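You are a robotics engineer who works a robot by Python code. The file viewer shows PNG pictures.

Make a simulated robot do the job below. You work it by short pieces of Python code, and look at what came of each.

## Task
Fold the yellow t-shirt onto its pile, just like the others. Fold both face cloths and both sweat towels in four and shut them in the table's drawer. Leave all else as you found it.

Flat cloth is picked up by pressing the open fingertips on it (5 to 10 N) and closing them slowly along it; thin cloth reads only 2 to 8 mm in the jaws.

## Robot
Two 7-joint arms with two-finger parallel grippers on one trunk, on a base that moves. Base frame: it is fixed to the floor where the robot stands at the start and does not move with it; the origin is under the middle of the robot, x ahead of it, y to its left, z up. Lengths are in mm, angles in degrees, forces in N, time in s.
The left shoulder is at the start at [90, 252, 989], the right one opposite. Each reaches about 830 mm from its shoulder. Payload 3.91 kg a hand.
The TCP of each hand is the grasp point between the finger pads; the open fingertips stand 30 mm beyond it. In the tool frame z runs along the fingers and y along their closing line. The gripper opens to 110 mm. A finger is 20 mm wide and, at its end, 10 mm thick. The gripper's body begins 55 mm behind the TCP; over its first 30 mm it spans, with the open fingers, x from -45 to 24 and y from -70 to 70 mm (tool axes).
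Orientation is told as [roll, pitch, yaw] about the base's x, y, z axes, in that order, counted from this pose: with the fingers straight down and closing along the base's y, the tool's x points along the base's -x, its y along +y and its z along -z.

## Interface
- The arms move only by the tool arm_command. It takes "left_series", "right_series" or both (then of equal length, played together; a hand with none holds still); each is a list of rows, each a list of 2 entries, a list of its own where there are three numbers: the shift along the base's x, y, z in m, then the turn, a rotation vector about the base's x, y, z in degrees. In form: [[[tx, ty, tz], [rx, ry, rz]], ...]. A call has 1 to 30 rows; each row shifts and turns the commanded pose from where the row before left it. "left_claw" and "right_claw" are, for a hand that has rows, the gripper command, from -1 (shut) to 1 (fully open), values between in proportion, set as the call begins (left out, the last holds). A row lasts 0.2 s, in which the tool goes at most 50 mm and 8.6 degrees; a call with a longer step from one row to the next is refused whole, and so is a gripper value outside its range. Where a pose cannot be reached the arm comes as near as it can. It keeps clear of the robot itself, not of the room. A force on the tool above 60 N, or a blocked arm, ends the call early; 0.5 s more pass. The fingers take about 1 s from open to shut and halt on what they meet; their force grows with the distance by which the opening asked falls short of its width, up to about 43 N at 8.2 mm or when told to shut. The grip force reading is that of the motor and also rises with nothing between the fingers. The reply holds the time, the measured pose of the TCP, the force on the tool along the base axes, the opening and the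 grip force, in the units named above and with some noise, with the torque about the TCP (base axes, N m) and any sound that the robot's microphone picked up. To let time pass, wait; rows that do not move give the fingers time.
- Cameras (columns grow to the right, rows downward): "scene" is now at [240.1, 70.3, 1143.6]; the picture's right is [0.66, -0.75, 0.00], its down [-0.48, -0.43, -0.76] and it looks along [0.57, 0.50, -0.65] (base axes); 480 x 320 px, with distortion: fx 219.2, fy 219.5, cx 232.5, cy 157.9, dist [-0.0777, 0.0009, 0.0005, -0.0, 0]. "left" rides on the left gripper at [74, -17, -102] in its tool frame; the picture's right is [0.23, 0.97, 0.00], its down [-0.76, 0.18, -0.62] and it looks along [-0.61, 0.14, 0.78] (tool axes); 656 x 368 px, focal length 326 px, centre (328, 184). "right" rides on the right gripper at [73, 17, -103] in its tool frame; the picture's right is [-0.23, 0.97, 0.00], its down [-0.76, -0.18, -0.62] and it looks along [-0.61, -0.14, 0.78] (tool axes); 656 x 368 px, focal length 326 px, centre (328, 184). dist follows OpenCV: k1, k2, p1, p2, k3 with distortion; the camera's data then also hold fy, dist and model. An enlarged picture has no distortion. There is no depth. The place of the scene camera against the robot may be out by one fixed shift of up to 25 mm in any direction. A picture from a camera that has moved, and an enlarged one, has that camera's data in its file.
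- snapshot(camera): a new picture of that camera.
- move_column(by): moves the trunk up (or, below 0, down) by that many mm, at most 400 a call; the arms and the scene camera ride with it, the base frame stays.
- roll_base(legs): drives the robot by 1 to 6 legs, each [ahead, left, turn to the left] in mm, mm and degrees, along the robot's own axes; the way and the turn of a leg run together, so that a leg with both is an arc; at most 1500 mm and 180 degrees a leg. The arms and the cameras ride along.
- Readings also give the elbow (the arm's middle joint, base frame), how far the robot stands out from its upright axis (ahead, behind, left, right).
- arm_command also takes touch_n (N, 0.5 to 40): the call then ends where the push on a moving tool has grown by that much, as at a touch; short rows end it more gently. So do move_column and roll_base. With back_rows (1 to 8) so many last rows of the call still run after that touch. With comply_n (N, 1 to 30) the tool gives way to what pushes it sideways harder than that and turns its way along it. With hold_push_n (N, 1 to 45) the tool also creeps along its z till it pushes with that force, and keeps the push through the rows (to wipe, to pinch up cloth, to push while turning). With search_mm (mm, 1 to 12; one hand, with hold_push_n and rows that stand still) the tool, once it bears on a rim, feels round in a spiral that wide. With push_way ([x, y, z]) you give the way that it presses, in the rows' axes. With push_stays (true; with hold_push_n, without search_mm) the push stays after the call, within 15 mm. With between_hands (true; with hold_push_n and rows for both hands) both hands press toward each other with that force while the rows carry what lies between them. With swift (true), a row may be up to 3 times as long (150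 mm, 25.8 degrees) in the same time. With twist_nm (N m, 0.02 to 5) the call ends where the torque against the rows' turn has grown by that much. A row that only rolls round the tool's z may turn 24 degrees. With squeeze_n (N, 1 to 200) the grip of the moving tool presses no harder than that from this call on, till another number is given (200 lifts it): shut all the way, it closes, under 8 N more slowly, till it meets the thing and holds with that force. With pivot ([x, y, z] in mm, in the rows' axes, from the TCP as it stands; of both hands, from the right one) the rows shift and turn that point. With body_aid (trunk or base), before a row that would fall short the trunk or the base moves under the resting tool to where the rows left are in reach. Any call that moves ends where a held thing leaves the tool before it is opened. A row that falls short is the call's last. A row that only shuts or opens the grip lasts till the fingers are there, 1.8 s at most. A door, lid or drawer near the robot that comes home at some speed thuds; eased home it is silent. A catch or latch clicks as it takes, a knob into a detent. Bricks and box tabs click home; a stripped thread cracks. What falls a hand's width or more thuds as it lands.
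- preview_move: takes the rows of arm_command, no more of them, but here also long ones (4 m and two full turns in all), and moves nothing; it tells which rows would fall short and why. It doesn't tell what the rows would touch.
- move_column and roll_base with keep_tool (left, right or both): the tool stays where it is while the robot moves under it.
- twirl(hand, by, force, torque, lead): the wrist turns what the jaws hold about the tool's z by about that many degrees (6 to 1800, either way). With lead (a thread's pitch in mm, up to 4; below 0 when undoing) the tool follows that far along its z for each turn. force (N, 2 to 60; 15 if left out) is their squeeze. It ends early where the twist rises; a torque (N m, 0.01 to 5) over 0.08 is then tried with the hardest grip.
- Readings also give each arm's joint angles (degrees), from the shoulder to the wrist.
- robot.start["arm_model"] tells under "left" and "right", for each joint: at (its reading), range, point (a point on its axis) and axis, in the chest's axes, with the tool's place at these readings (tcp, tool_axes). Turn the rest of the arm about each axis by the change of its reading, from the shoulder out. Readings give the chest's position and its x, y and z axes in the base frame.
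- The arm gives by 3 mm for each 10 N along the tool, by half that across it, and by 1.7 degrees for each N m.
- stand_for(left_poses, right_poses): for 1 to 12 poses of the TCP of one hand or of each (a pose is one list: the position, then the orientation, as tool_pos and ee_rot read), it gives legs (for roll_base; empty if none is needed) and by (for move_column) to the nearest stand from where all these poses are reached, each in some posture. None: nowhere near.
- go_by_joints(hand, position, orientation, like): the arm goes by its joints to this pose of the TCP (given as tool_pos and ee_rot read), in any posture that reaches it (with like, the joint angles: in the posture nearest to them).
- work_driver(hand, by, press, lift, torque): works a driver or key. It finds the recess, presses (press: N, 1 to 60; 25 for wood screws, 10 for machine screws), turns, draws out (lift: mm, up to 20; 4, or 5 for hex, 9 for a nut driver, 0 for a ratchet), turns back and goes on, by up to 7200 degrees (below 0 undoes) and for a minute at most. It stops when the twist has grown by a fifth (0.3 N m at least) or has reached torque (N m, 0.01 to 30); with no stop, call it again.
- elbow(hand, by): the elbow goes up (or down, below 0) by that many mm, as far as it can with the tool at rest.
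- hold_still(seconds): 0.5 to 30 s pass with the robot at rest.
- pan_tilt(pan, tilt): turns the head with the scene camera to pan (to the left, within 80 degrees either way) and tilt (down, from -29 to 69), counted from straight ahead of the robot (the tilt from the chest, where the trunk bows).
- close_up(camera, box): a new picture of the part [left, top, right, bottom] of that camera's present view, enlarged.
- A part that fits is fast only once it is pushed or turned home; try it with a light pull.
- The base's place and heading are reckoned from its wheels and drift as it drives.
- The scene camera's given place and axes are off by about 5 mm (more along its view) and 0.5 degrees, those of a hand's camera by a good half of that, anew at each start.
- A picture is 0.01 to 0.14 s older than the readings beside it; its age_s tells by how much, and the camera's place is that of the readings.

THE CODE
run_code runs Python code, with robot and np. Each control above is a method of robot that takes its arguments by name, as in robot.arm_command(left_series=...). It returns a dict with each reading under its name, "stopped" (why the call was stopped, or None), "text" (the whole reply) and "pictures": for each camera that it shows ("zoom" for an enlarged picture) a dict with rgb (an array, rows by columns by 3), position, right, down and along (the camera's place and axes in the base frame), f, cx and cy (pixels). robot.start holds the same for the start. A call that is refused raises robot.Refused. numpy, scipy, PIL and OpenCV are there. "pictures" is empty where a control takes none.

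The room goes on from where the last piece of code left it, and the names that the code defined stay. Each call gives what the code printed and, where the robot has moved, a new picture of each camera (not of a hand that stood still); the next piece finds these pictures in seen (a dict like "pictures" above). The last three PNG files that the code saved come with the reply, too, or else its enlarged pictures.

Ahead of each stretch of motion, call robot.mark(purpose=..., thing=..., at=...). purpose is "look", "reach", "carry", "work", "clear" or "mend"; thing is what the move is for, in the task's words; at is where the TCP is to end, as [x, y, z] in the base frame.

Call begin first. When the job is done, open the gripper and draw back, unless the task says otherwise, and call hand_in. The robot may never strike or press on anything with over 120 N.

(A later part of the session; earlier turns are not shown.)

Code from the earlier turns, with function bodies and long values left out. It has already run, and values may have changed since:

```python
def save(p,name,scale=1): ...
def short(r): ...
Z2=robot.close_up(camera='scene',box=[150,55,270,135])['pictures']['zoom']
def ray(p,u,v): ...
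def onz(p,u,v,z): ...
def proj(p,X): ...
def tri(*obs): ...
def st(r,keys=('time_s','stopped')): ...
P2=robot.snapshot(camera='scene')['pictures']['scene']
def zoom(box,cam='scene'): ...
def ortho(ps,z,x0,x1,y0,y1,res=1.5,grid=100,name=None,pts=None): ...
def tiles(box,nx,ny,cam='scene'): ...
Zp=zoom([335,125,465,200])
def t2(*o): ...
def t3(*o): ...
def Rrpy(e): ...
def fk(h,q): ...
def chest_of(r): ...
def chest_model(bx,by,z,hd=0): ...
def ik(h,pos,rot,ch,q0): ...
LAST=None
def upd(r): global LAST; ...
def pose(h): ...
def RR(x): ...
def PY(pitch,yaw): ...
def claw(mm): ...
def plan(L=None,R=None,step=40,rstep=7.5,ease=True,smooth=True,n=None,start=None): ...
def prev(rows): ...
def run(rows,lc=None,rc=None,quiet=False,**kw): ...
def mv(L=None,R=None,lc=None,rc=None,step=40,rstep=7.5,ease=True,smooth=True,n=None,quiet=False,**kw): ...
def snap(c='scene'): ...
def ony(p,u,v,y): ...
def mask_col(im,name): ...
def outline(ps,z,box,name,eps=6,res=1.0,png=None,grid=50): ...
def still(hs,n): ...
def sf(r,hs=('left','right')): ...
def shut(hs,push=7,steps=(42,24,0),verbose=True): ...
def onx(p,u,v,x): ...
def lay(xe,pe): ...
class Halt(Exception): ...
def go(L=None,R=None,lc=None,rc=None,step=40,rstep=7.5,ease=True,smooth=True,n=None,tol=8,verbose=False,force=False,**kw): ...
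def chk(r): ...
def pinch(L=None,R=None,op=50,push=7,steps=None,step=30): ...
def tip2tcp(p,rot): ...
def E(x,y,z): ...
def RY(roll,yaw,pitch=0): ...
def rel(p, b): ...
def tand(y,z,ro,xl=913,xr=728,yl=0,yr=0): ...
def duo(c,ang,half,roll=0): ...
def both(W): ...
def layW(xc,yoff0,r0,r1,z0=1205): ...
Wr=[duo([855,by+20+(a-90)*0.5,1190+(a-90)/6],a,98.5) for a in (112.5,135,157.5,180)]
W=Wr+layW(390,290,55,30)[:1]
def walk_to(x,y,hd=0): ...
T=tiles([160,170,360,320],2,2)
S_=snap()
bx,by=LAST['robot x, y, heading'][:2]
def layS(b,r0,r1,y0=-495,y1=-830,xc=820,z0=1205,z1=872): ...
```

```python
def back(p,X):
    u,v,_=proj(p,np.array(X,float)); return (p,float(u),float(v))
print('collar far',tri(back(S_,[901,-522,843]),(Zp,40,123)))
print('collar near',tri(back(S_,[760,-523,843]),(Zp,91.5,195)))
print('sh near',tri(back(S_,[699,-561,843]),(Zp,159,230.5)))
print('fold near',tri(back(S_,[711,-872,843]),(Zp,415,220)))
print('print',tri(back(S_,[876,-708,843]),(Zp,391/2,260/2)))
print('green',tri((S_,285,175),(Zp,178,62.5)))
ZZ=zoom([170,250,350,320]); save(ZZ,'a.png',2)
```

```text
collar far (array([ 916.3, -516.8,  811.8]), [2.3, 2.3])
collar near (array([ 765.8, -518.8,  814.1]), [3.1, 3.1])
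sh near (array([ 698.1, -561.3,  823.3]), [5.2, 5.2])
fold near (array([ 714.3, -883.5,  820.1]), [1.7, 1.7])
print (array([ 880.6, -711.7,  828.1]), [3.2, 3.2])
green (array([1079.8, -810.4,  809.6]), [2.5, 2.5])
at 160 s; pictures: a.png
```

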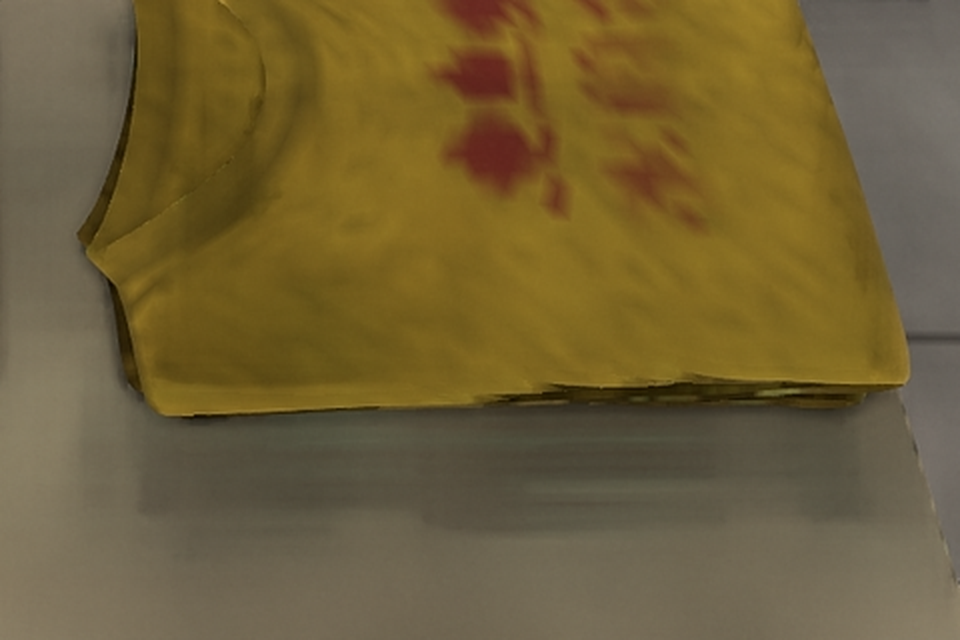

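```python
for b,r0,r1 in (((429,-634),25,-20),((429,-634),30,-14),((385,-680),45,0),((370,-690),50,0),((370,-690),55,5)):
    W=layS(b,r0,r1,y0=-505,y1=-845,xc=840,z0=1185,z1=855)
    e=W[-1]; W.append(((e[0][0]+[0,0,70],e[0][1]),(e[1][0]+[0,0,70],e[1][1])))
    print(b,r0,r1); prev(plan(**both(W),step=30))
# how low does the shirt hang?
print('hem corners',tri((S_,104,287),(seen['right'],606,120)) )
for uv in ((104,287),(87,306),(138,192)): print(ony(S_,*uv,-345),ony(S_,*uv,-370))
```

```text
(429, -634) 25 -20
24 rows: every row is in reach
(429, -634) 30 -14
24 rows: every row is in reach
(385, -680) 45 0
23 rows: every row is in reach
(370, -690) 50 0
23 rows: every row is in reach
(370, -690) 55 5
23 rows: left hand would fall short: row 19 (row 19: the arm would meet the robot's body; short by 33.0 mm and 3.0 degrees; the last pose is in reach with the trunk moved by 50.0 mm; with body_aid the robot looks for a place from which the rows are in reach)
hem corners (array([ 731.1, -336.6,  823.6]), [0.1, 0.1])
[ 727. -345.  839.] [ 717. -370.  885.]
[ 680. -345.  881.] [ 674. -370.  924.]
[ 996. -345.  832.] [ 962. -370.  878.]
at 160 s; pictures: scene
```

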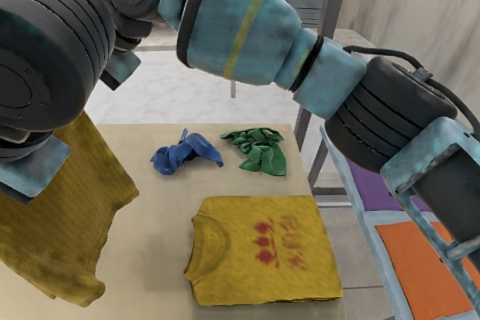

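```python
walk_to(380,-680,0)
S_=snap()
T=tiles([130,160,340,320],2,2)
pp=outline(T,826,(620,1020,-920,-480),'yellow',res=0.7,png='b.png')
```

```text
t=162.1 stop=None
left: p=[672.9, -413.9, 1221.3] rot=[54.2, -0.4, 0.1] F=[0.3, -0.6, -1.6] open=6.5 gf=35.0 j=[166.7, 26.9, -122.0, 132.3, 122.4, -115.0, 79.7] el=[597.0, -298.1, 1461.0]
right: p=[867.1, -415.1, 1221.3] rot=[-54.7, 0.0, -180.0] F=[-2.2, 0.2, -0.9] open=6.7 gf=21.7 j=[112.0, -11.4, -69.8, 59.7, 101.9, -56.9, -112.2] el=[741.0, -836.0, 1237.0]
base=[380.4, -678.1, 0.1] chest=[403.0, -677.6, 1213.5] cx=[0.9483, 0.0009, -0.3173] trav=[-463.0, 51.0] out=[590.0, 280.0, 450.0, 320.0] head=[0.0, 45.0]
stops so far: 2, the hardest at 77 N
yellow poly [[983, -873], [988, -633], [981, -551], [928, -534], [910, -519], [848, -535], [768, -519], [748, -538], [713, -548], [701, -579], [711, -804], [704, -719], [708, -848], [704, -826], [702, -840], [712, -873], [797, -883]] area 96923 rect (845, -701) 287 364 89.8
at 163 s; pictures: scene, right, left, b.png
```

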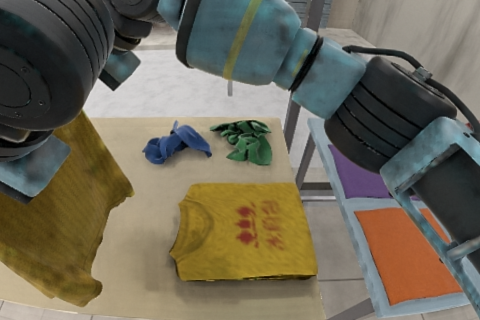

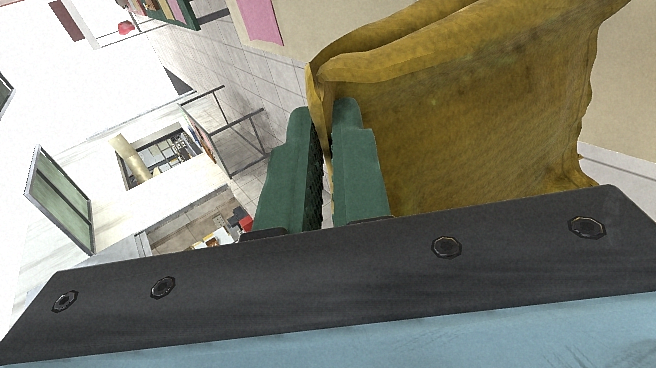

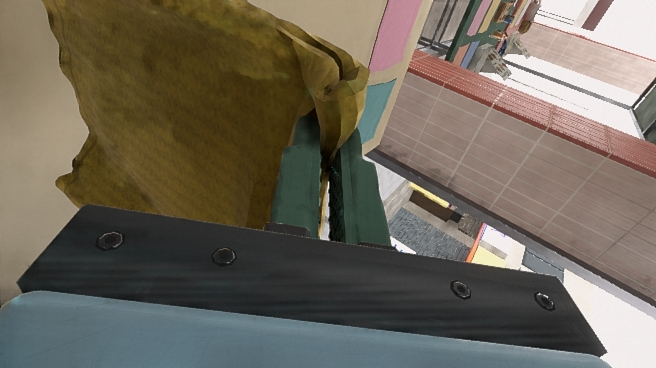

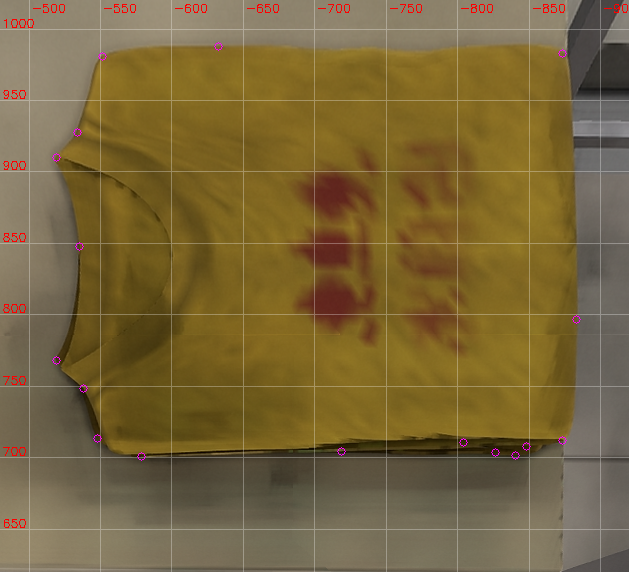

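```python
robot.mark(purpose='carry',thing='yellow t-shirt',at=[840,-845,880])
W=[duo([815,-450,1195],180,98,51),duo([839,-508,1160],180,98,46),duo([839,-575,1100],180,98,37),duo([839,-650,1030],180,98,27)]
go(**both(W),step=25)
S_=snap(); save(S_,'a.png',2)
```

```text
t=166.8 stop=None l: p=[740.9, -664.2, 1056.8] F=[2.0, -0.3, -0.6] o=6.5 gf=34.9 | r: p=[935.8, -664.9, 1056.8] F=[-2.5, -0.4, -0.6] o=6.7 gf=21.4
at 167 s; pictures: scene, right, left, a.png
```

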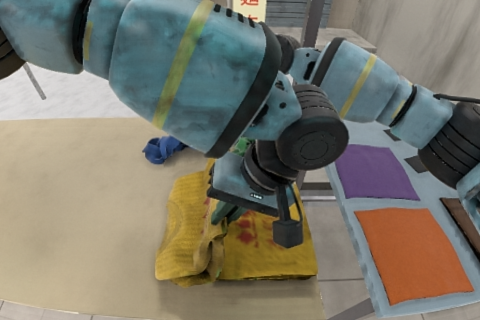

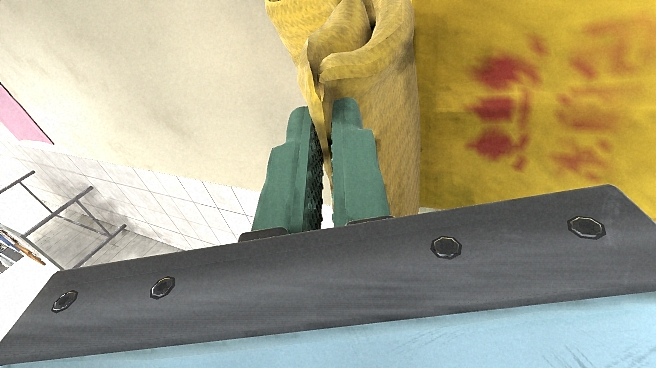

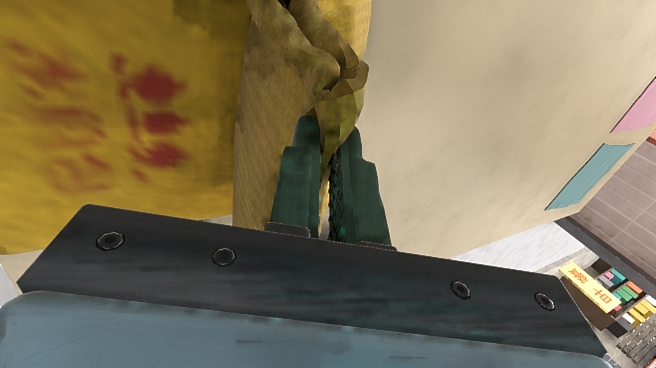

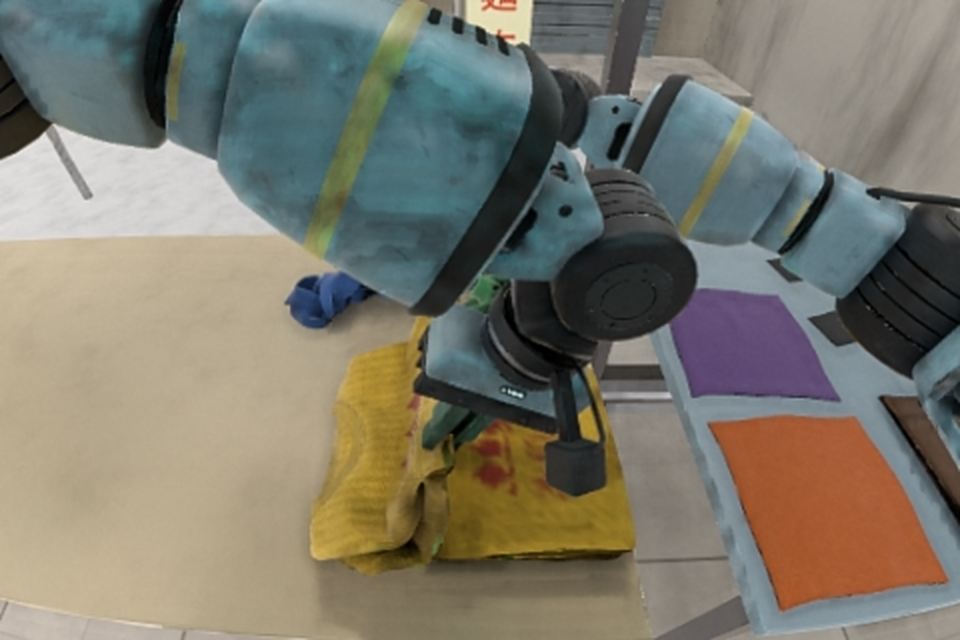

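```python
save(zoom([135,160,265,300]),'a.png',2)
ortho(tiles([130,160,340,320],2,2),840,620,1020,-920,-430,res=0.7,grid=50,name='b.png')
```

```text
at 167 s; pictures: a.png, b.png
```

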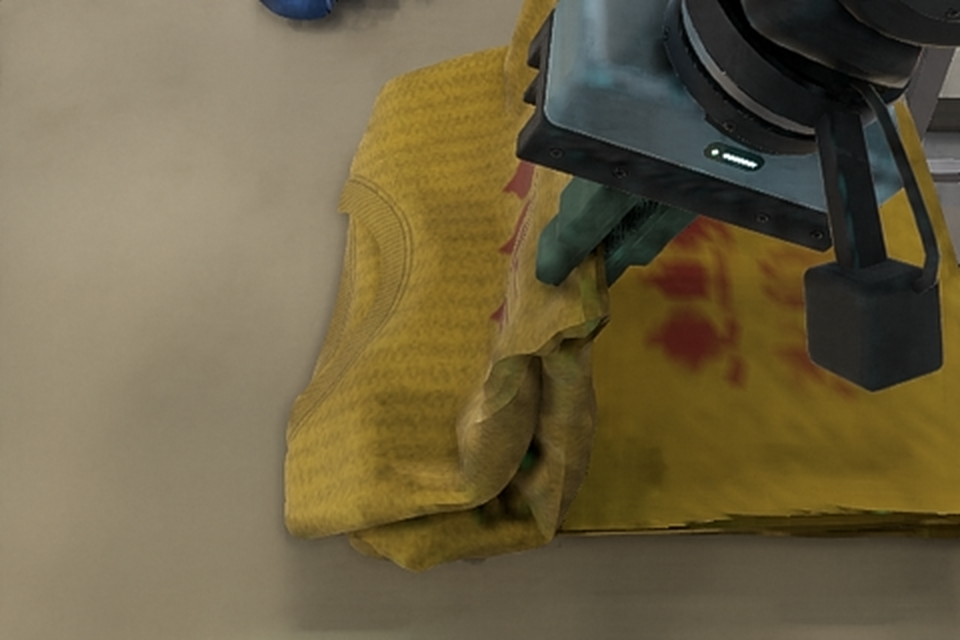

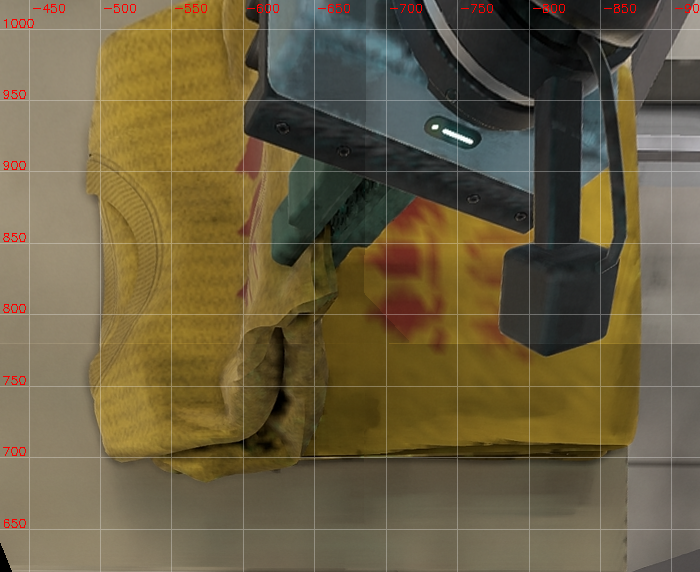

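```python
W=[duo([838,-740,990],180,98,15),duo([838,-805,930],180,98,5),duo([838,-845,868],180,98,-1)]
go(**both(W),step=22)
S_=snap(); save(S_,'a.png',2)
ortho(tiles([130,160,340,320],2,2),842,620,1020,-920,-430,res=0.7,grid=50,name='b.png')
```

```text
t=170.0 stop=None l: p=[739.8, -843.7, 898.4] F=[3.3, 0.4, 0.1] o=6.5 gf=35.9 | r: p=[935.2, -843.2, 898.2] F=[-2.5, 0.3, 0.3] o=6.7 gf=21.6
at 170 s; pictures: scene, right, left, a.png, b.png
```

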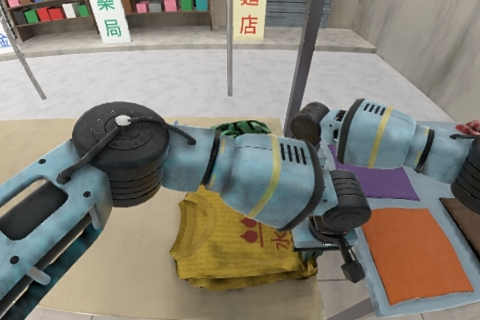

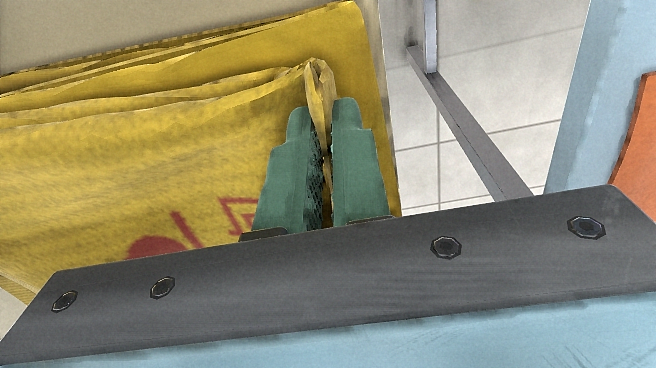

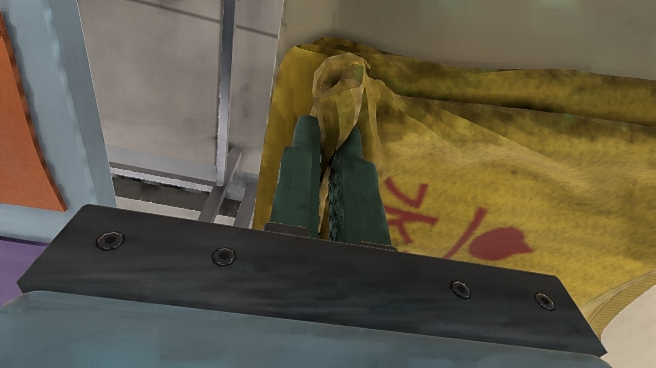

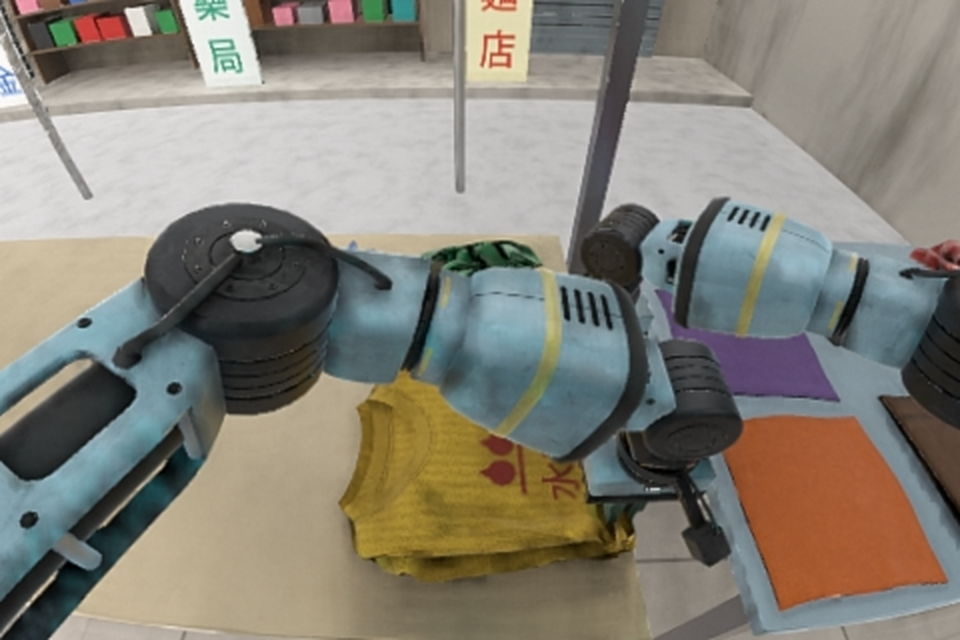

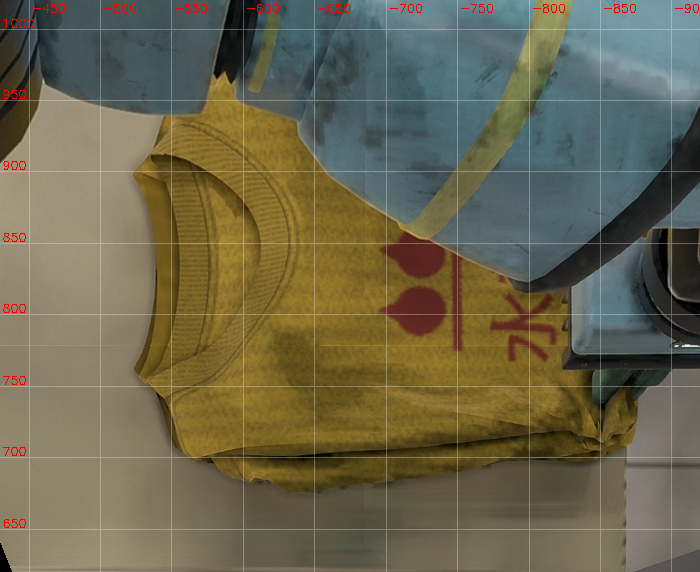

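```python
W=[duo([841,-841,853],180,98,0)]
go(**both(W),n=2)
robot.mark(purpose='clear',thing='yellow t-shirt',at=[760,-450,1000])
W=[duo([841,-846,856],180,98,-1)]
go(**both(W),lc=50,rc=50,n=3)
W=[duo([841,-850,905],180,98,-3)]
go(L=[W[0][0],([760,-680,990],RY(0,0)),([800,-400,1000],RY(0,-30))],R=[W[0][1],([920,-900,990],RY(0,170)),([830,-1000,1030],RY(0,120))],step=40)
S_=snap()
T=tiles([130,160,340,320],2,2)
outline(T,838,(620,1040,-920,-430),'yellow',res=0.7,png='b.png')
save(zoom([150,170,340,310]),'a.png',2)
```

```text
t=171.1 stop=None l: p=[744.0, -841.8, 884.6] F=[4.1, -0.5, 3.7] o=6.5 gf=35.3 | r: p=[939.5, -842.7, 884.3] F=[-3.1, -1.6, 3.0] o=6.7 gf=21.8
t=172.5 stop=None l: p=[742.0, -844.5, 883.8] F=[0.5, -0.5, 0.4] o=49.7 gf=0.0 | r: p=[939.6, -844.1, 884.6] F=[0.4, -0.5, 0.0] o=50.4 gf=0.0
t=175.9 stop=None l: p=[799.2, -400.0, 1000.0] F=[0.2, -0.3, 0.3] o=49.7 gf=0.1 | r: p=[830.3, -999.6, 1029.8] F=[0.8, -0.1, -0.2] o=50.4 gf=0.1
yellow poly [[1004, -562], [919, -537], [902, -522], [846, -538], [764, -523], [745, -541], [707, -554], [688, -590], [677, -648], [700, -785], [699, -841], [703, -830], [707, -847], [700, -847], [726, -891], [920, -896], [988, -887], [998, -713], [1013, -628]] area 108491 rect (845, -709) 336 373 90.0
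at 176 s; pictures: scene, right, left, b.png, a.png
```

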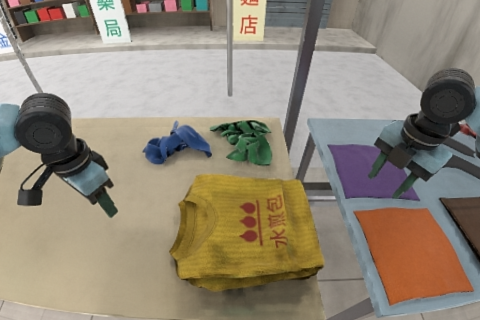

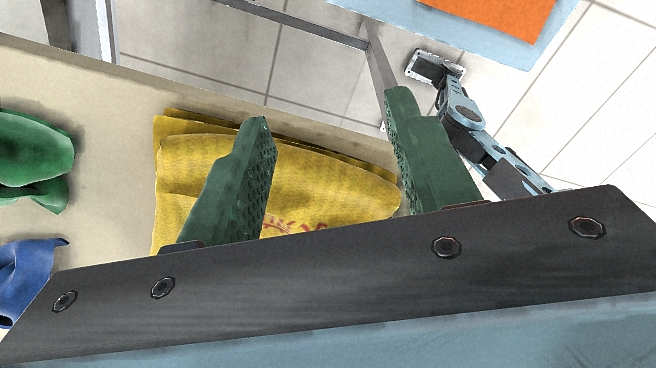

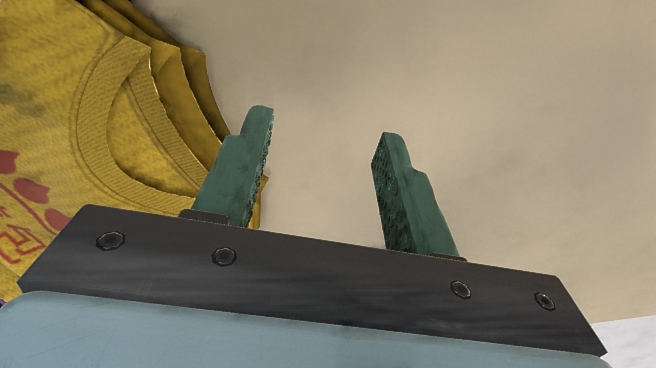

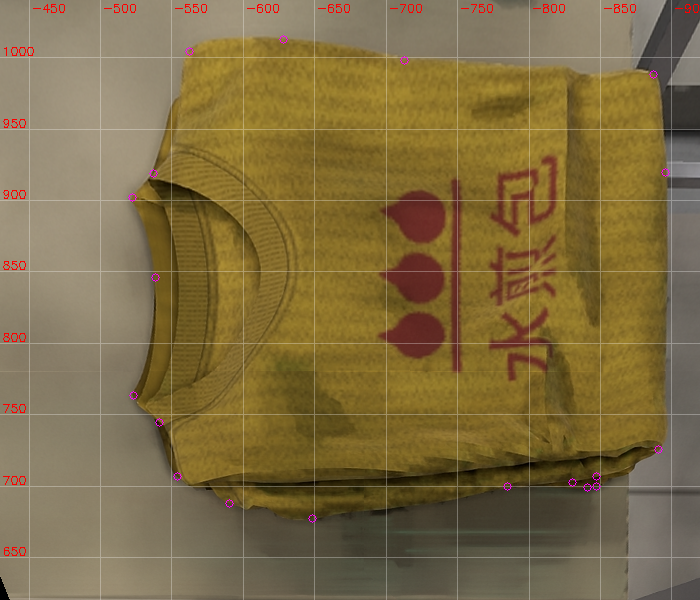

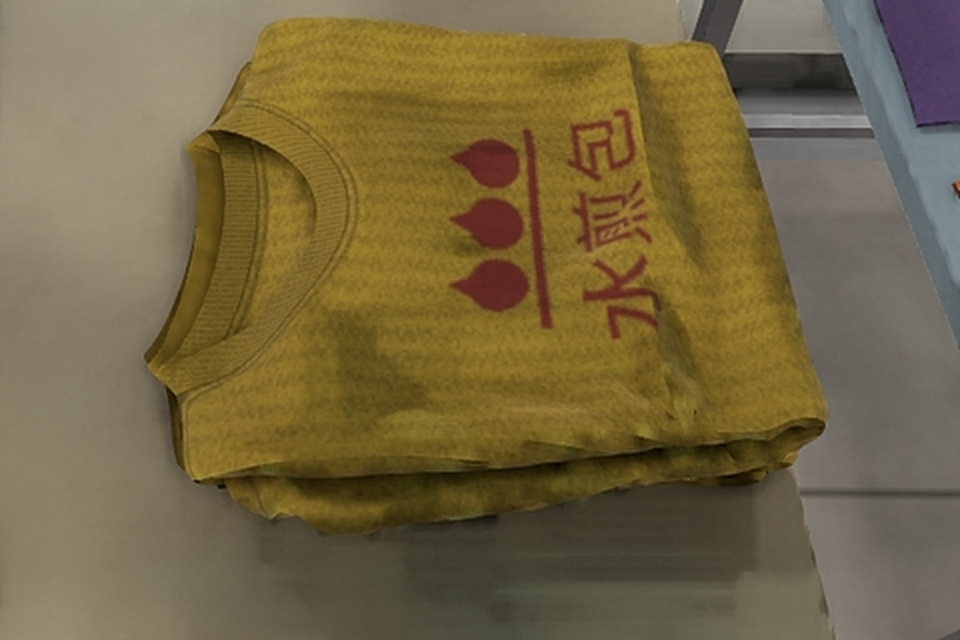

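```python
robot.mark(purpose='work',thing='yellow t-shirt',at=[690,-645,850])
go(L=[([690,-520,960],RY(0,-10)),([650,-640,905],RY(0,0,-10))],lc=60)
Lp=snap('left'); save(Lp,'a.png',1.5); S_=snap()
```

```text
t=178.2 stop=None l: p=[650.0, -641.0, 905.7] F=[-0.3, 0.0, 0.2] o=59.8 gf=0.0 | r: p=[830.1, -999.6, 1030.2] F=[0.5, -0.1, -0.6] o=50.4 gf=0.1
at 178 s; pictures: scene, left, a.png
```

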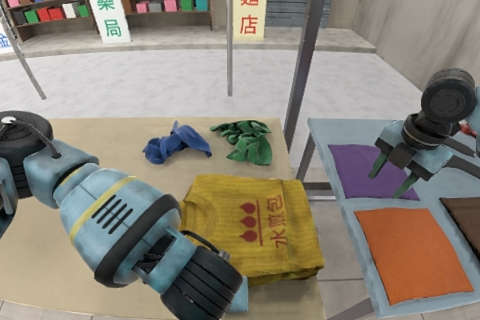

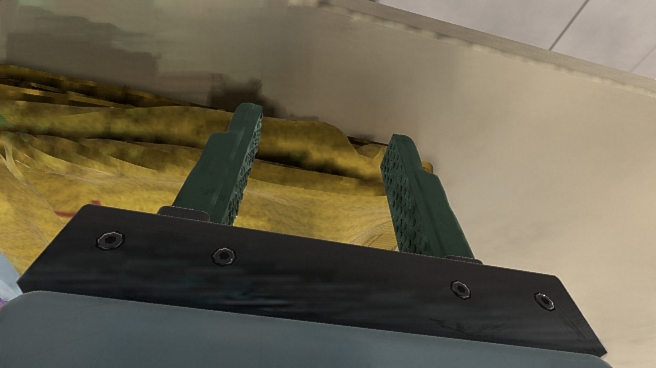

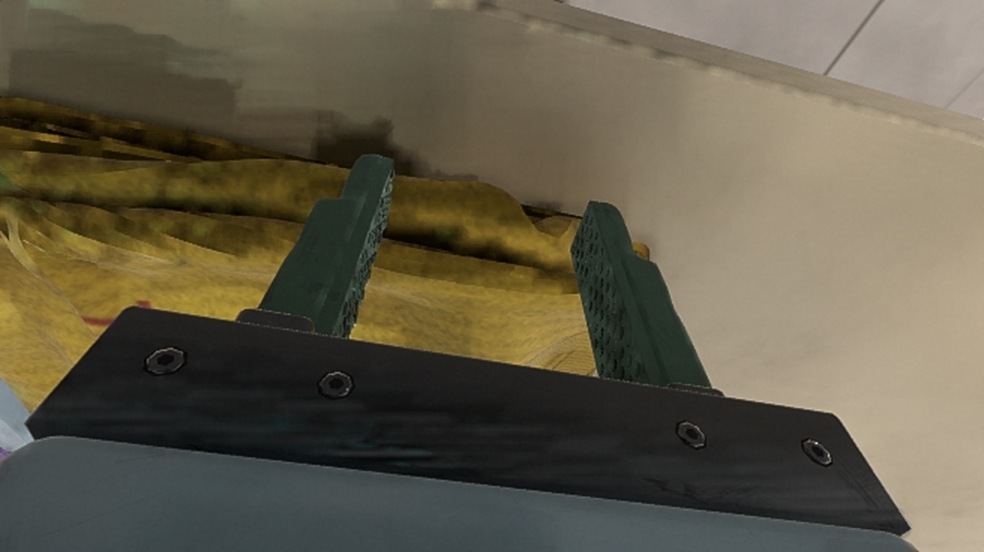

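```python
go(L=[([645,-648,850],RY(0,0,-6)),([668,-648,847],RY(0,0,-4)),([688,-648,852],RY(0,0,0))],lc=45,step=18)
robot.mark(purpose='clear',thing='yellow t-shirt',at=[780,-400,1000])
go(L=[([672,-645,870],None),([680,-600,950],None),([800,-400,1000],RY(0,-30))],step=40)
S_=snap()
T=tiles([130,160,340,320],2,2)
outline(T,845,(620,1040,-920,-430),'yellow',res=0.7,png='b.png')
save(zoom([150,170,340,310]),'a.png',2)
```

```text
t=179.9 stop=None l: p=[687.6, -647.5, 851.6] F=[-1.5, 0.3, -0.1] o=44.8 gf=0.4 | r: p=[829.9, -999.6, 1030.1] F=[0.5, 0.1, -0.4] o=50.4 gf=0.1
t=182.8 stop=None l: p=[800.5, -399.6, 999.6] F=[0.0, -0.2, 0.0] o=44.6 gf=0.0 | r: p=[830.0, -999.7, 1029.9] F=[0.7, -0.2, -0.3] o=50.4 gf=0.0
yellow poly [[999, -564], [914, -539], [900, -525], [839, -541], [761, -525], [736, -548], [707, -554], [703, -577], [688, -590], [685, -714], [700, -799], [698, -846], [724, -888], [854, -893], [982, -886], [1008, -618]] area 105080 rect (846, -709) 324 368 90.0
at 183 s; pictures: scene, left, b.png, a.png
```

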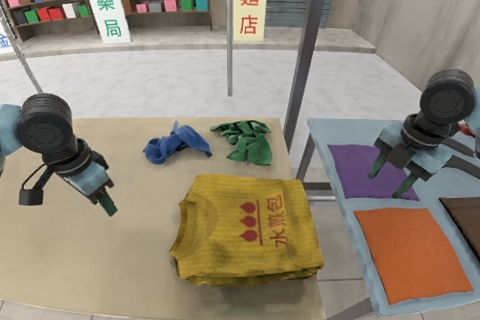

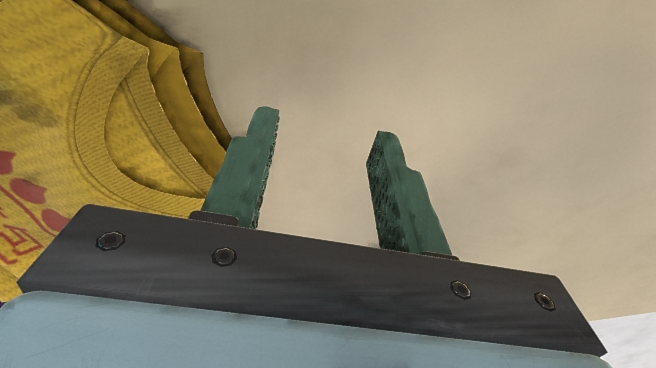

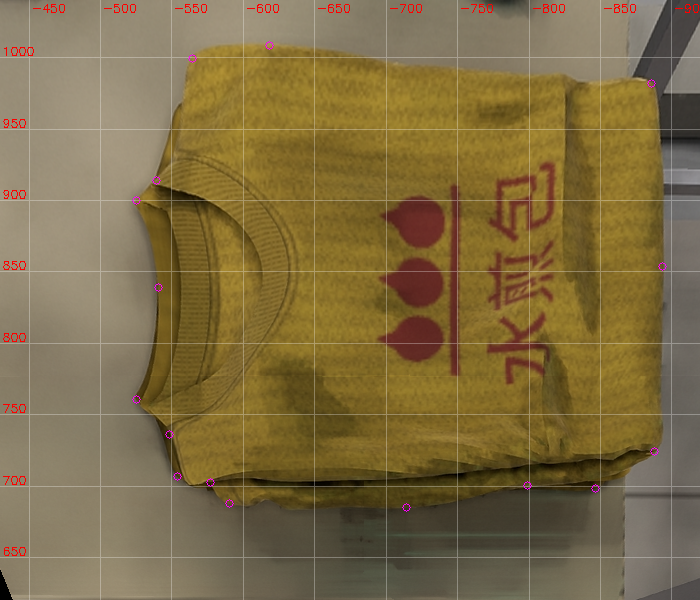

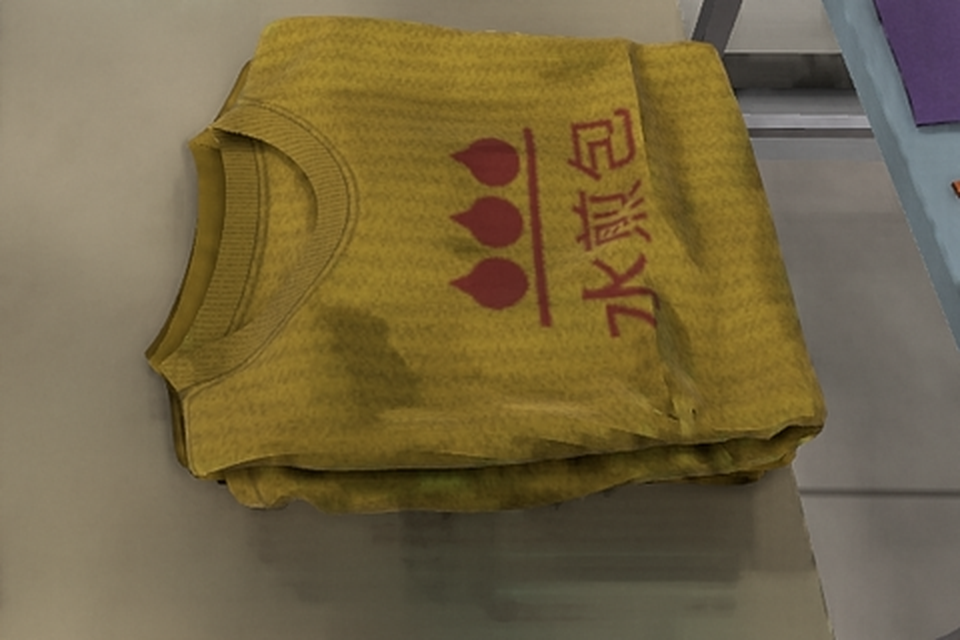

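```python
ZB1=zoom([135,112,220,172]); save(ZB1,'a.png',2)
ZG1=zoom([200,112,285,172]); save(ZG1,'b.png',2)
ortho([ZB1,ZG1,S_],812,1020,1420,-900,-280,res=0.6,grid=50,name='c.png')
```

```text
at 183 s; pictures: a.png, b.png, c.png
```

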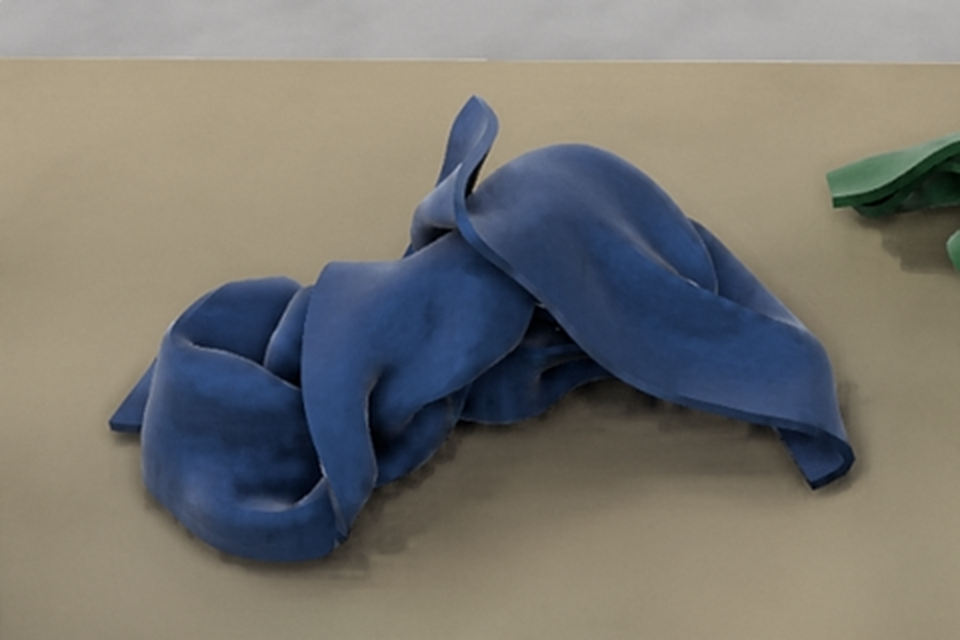

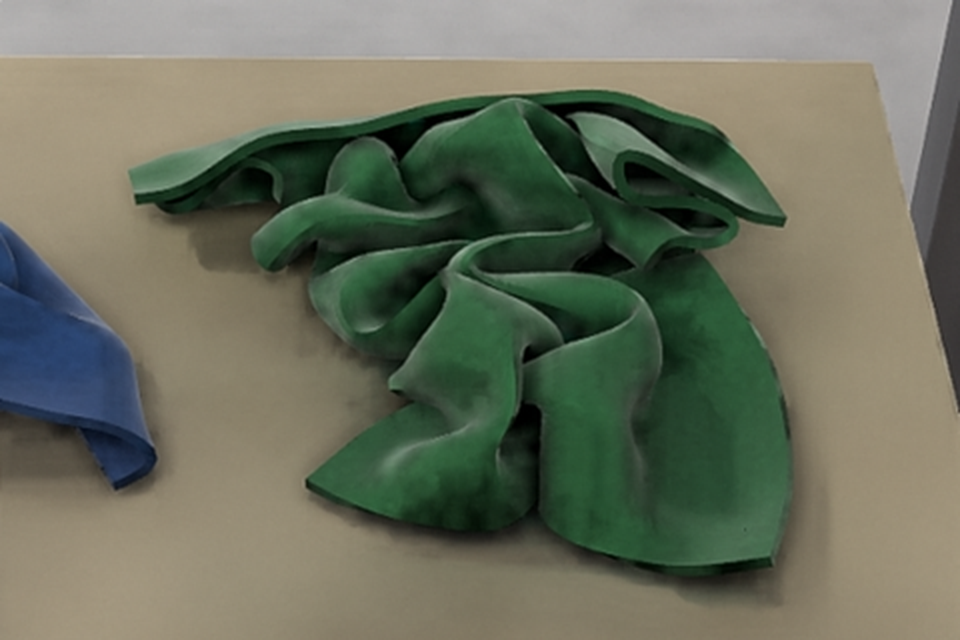

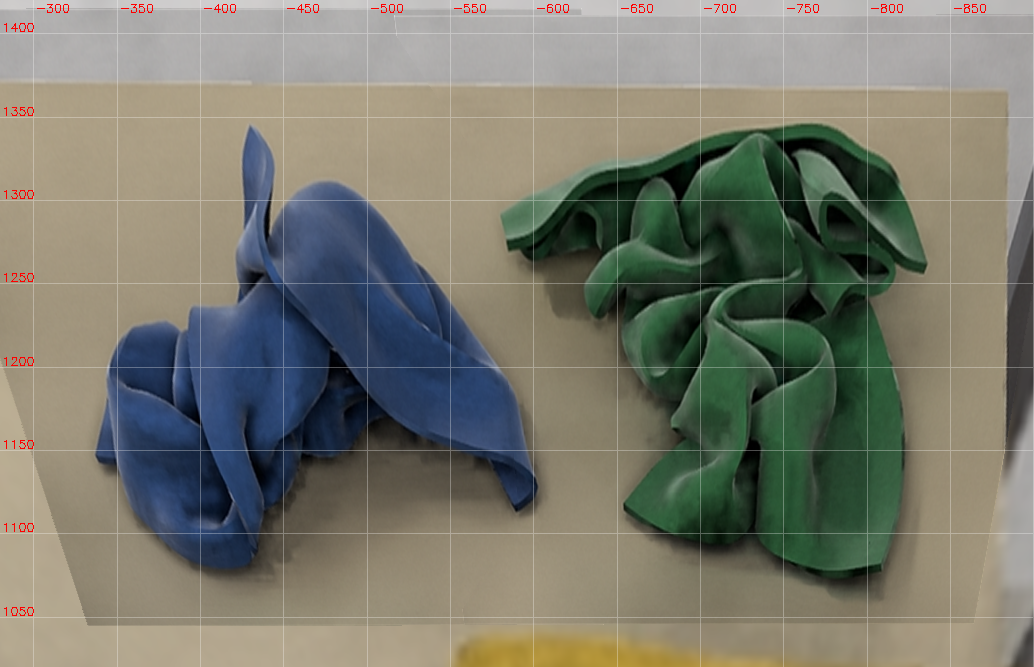

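```python
print('g near L',t2((ZG1,306,484),(Zp,135,106)),t2((ZG1,306,484),(Z2,640,313)))
print('g near R',t2((ZG1,774,560),(Zp,356,125)),t2((ZG1,774,560),(Z2,877,268)))
print('g far R',t2((ZG1,786,219),(Z2,757,184)))
print('b near R',t2((ZB1,812,487),(Zp,55,106)),t2((ZB1,812,487),(Z2,548,335)))
print('b tip',t2((ZB1,474,96),(Z2,238,204)))
print('b left',t2((ZB1,110,425),(Z2,124,406)))
for Lq,Rq in (([1118,-678,830,0,0,-90],[1098,-790,830,0,0,90]),([1118,-678,830,-20,0,-90],[1098,-790,830,0,0,90])):
    print(robot.stand_for(left_poses=[Lq],right_poses=[Rq])['text'])
for b,hd,cz in (((520,-560),0,1100),((500,-560),-15,1100),((480,-580),-10,1050),((500,-570),-10,1080)):
    ch=chest_model(b[0],b[1],cz,hd)
    print(b,hd,cz,ik('left',[1118,-678,830],[0,0,-110],ch,np.array([94,0,-80,50,70,-90,-60.])),ik('right',[1098,-790,830],[0,0,90],ch,np.array([85,25,-45,50,50,-90,-78.])))
```

```text
g near L (array([1125.9, -654.6,  798.8]), [2.2, 2.2]) (array([1121.9, -654.7,  804.1]), [1.3, 1.3])
g near R (array([1079.5, -810.7,  809.8]), [2.2, 2.2]) (array([1074.4, -808.9,  816.9]), [1.0, 1.0])
g far R (array([1231.2, -830.4,  833.6]), [1.4, 1.4])
b near R (array([1126.8, -587.6,  797.5]), [1.5, 1.5]) (array([1123.2, -588. ,  802.3]), [0.6, 0.6])
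b tip (array([1262.1, -456.2,  869.7]), [0.1, 0.1])
b left (array([1154.5, -332.8,  803.4]), [0.4, 0.4])
legs: [[225.0, 150.0, 0.0], [0.0, 0.0, -15.0]]
by: 0.0
legs: None
by: None
(520, -560) 0 1100 (array([109., -22., -90.,  25.,  84., -83., -62.]), 15.3, array([ 876., -460., 1052.])) (array([  82.,   27.,  -44.,   82.,   53., -110.,  -54.]), 0.0, array([ 845., -943.,  932.]))
(500, -560) -15 1100 (array([103.,   3., -75.,  50.,  70., -92., -51.]), 0.0, array([ 937., -428., 1020.])) (array([ 96.,   1., -56.,  48.,  52., -99., -68.]), 0.0, array([ 806., -885.,  990.]))
(480, -580) -10 1050 (array([113.,  -3., -73.,  43.,  72., -95., -56.]), 0.0, array([ 913., -448., 1001.])) (array([ 101.,    5.,  -48.,   57.,   49., -108.,  -63.]), 0.0, array([ 823., -906.,  941.]))
(500, -570) -10 1080 (array([108.,  -4., -75.,  44.,  71., -93., -54.]), 0.0, array([ 921., -440., 1015.])) (array([  94.,    9.,  -49.,   62.,   49., -107.,  -62.]), 0.0, array([ 823., -911.,  949.]))
at 183 s; pictures: scene
```

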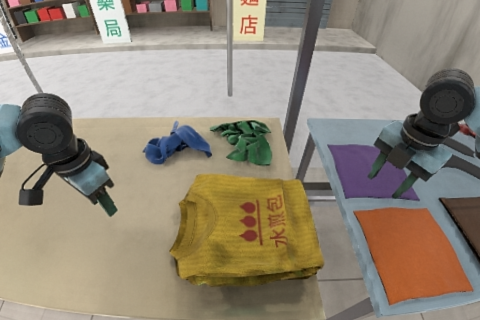

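```python
robot.mark(purpose='reach',thing='green sweat towel',at=[1118,-678,835])
go(L=[([830,-520,1060],RY(-5,-75))],R=[([830,-830,1060],RY(10,105))],lc=50,rc=50)
c=LAST['robot x, y, heading']
chk(robot.roll_base(legs=[[30,105,0],[85,20,-12]]))
chk(robot.move_column(by=-75))
gl=RY(-15,-105); gr=RY(12,90)
prev(plan(L=[([1090,-660,930],gl),([1118,-672,830],gl)],R=[([1070,-795,930],gr),([1098,-792,830],gr)]))
```

```text
t=184.8 stop=None l: p=[829.7, -521.2, 1060.6] F=[0.3, -0.1, 0.0] o=49.7 gf=0.1 | r: p=[829.7, -830.3, 1060.4] F=[0.1, 0.0, -0.2] o=50.4 gf=0.1
t=187.5 stop=None
left: p=[971.6, -502.8, 1059.7] rot=[-1.6, -4.9, -86.9] F=[-0.1, -0.1, 0.3] open=49.7 gf=0.0 j=[121.5, 40.6, -99.4, 109.4, 101.4, -81.4, -7.5] el=[892.1, -189.1, 1265.9]
right: p=[906.3, -805.5, 1059.9] rot=[-2.6, -9.3, 92.8] F=[0.7, -0.4, -0.4] open=50.4 gf=0.0 j=[111.2, 42.9, -86.7, 110.3, 97.3, -85.2, -37.1] el=[699.8, -1071.9, 1223.1]
base=[500.5, -564.6, -12.0] chest=[520.2, -566.4, 1214.7] cx=[0.9282, -0.199, -0.3145] trav=[-464.0, 50.0] out=[510.0, 280.0, 510.0, 520.0] head=[0.0, 45.0]
stops so far: 2, the hardest at 77 N
t=189.0 stop=None
left: p=[971.1, -502.2, 986.4] rot=[-1.7, -5.0, -86.9] F=[0.2, -0.2, -0.1] open=49.7 gf=0.1 j=[104.0, 39.4, -64.2, 115.0, 89.2, -104.8, -1.6] el=[920.0, -200.0, 1073.1]
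right: p=[905.6, -805.8, 986.6] rot=[-2.8, -9.3, 92.8] F=[0.6, -0.1, -0.2] open=50.4 gf=0.0 j=[98.8, 39.3, -57.9, 116.0, 87.7, -104.6, -32.3] el=[729.0, -1064.0, 1052.2]
base=[500.7, -564.5, -12.0] chest=[546.1, -571.7, 1135.0] cx=[0.8654, -0.1857, -0.4654] trav=[-389.0, 125.0] out=[510.0, 300.0, 520.0, 520.0] head=[0.0, 45.0]
stops so far: 2, the hardest at 77 N
10 rows: every row is in reach
at 189 s; pictures: scene, right, left
```

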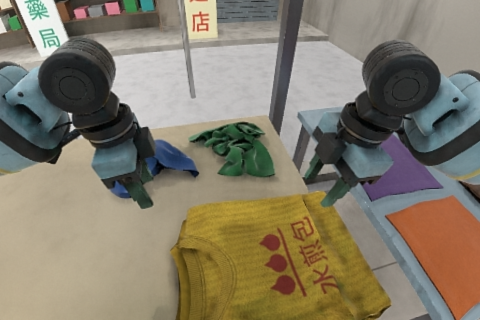

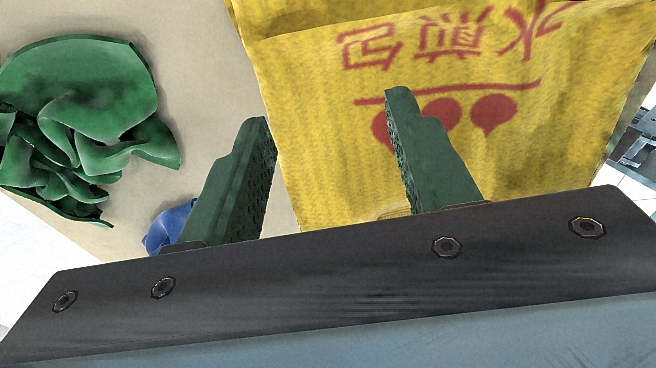

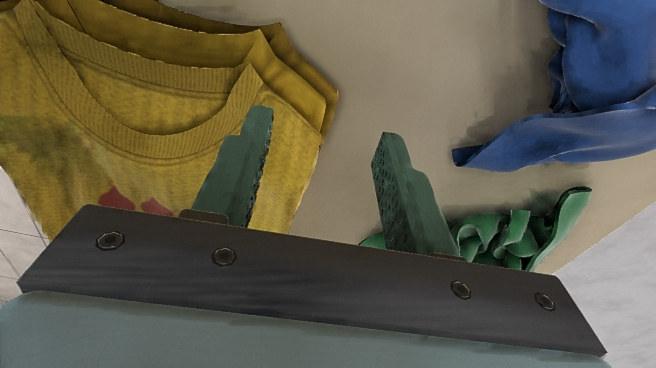

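```python
go(L=[([1105,-655,905],gl)],R=[([1085,-800,905],gr)],verbose=True)
Lp,Rp=snap('left'),snap('right')
ortho([Lp],808,1030,1250,-780,-600,res=0.4,grid=20,name='a.png'); ortho([Rp],812,1030,1250,-860,-680,res=0.4,grid=20,name='b.png')
```

```text
t=191.0 stop=None
left: p=[1105.2, -655.6, 903.4] rot=[4.0, -14.5, -105.6] F=[0.1, -0.2, 0.7] open=49.7 gf=0.0 j=[103.5, 13.7, -71.3, 68.5, 78.0, -85.0, -41.7] el=[942.1, -346.1, 1050.9]
right: p=[1085.2, -799.6, 904.0] rot=[0.2, -12.0, 90.1] F=[0.2, -0.2, 0.0] open=50.4 gf=0.0 j=[102.7, 17.7, -66.7, 63.3, 79.1, -93.8, -60.1] el=[806.1, -961.0, 1050.0]
base=[500.7, -564.5, -12.0] chest=[546.7, -571.8, 1133.2] cx=[0.8641, -0.1855, -0.4678] trav=[-389.0, 125.0] out=[690.0, 300.0, 380.0, 410.0] head=[0.0, 45.0]
left joints allow a turn about the tool's z of: [130.0, -220.0]
right joints allow a turn about the tool's z of: [240.0, -110.0]
stops so far: 2, the hardest at 77 N
at 191 s; pictures: scene, right, left, a.png, b.png
```

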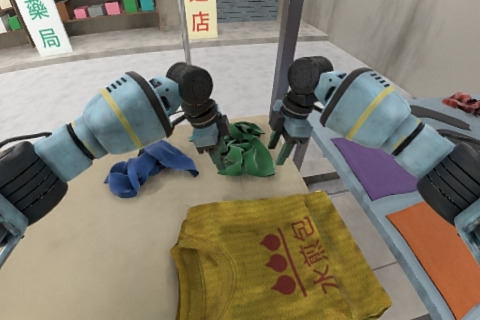

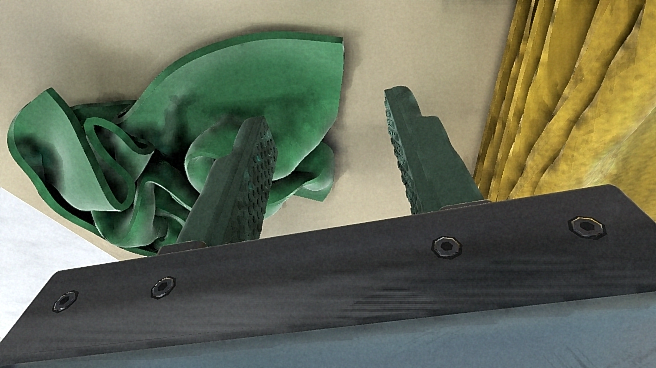

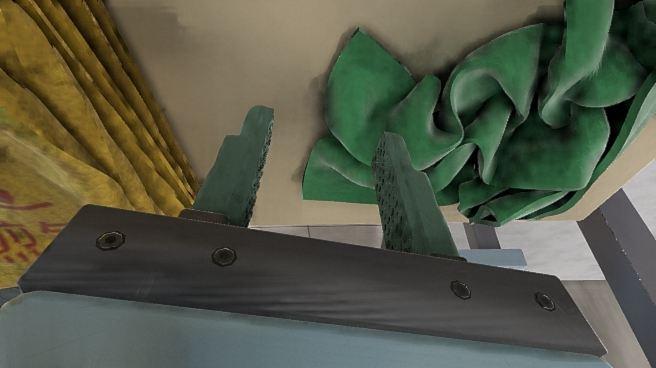

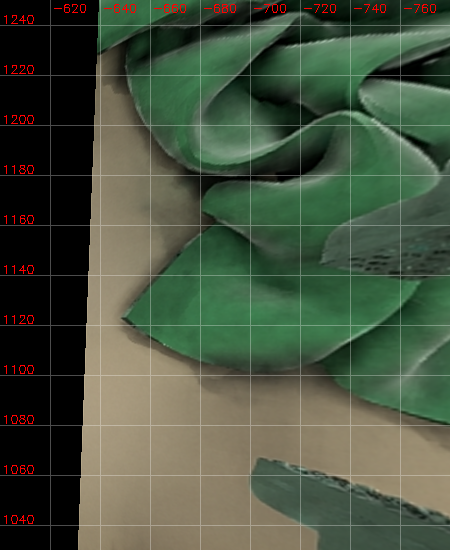

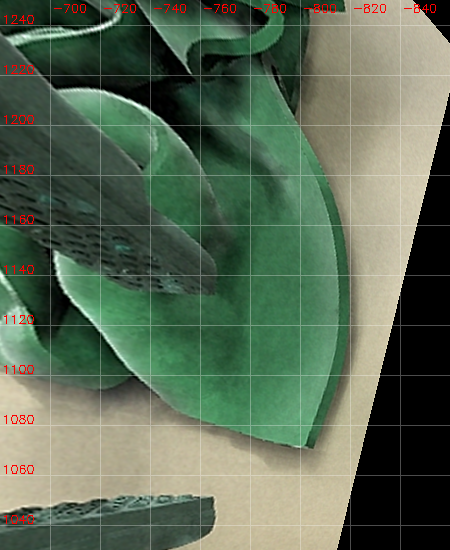

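```python
gl=RY(-15,-105,-4); gr=RY(12,90,-4)
pinch(L=[(tip2tcp([1118,-672,840],gl),gl),(tip2tcp([1118,-675,814],gl),gl)],R=[(tip2tcp([1089,-788,840],gr),gr),(tip2tcp([1089,-786,812],gr),gr)],op=44)
save(zoom([200,20,460,200],'left'),'b.png',1.2); save(zoom([200,10,460,190],'right'),'c.png',1.2)
```

```text
t=192.2 stop=None l: p=[1116.0, -666.5, 842.5] F=[0.0, -0.4, 0.5] o=43.7 gf=0.1 | r: p=[1087.4, -791.3, 840.9] F=[0.5, -0.4, -0.3] o=44.5 gf=0.1
t=193.2 stop=None l: p=[1116.7, -669.2, 836.0] F=[0.7, 2.6, 6.5] o=43.7 gf=0.1 | r: p=[1087.8, -790.3, 833.5] F=[-0.4, -2.2, 7.3] o=44.5 gf=0.1
t=202.4 stop=None l: p=[1116.7, -670.6, 834.1] F=[0.0, 0.9, 7.1] o=7.0 gf=5.5 | r: p=[1087.9, -788.8, 833.8] F=[-0.2, 0.8, 7.3] o=6.5 gf=13.1
at 202 s; pictures: scene, right, left, b.png, c.png
```

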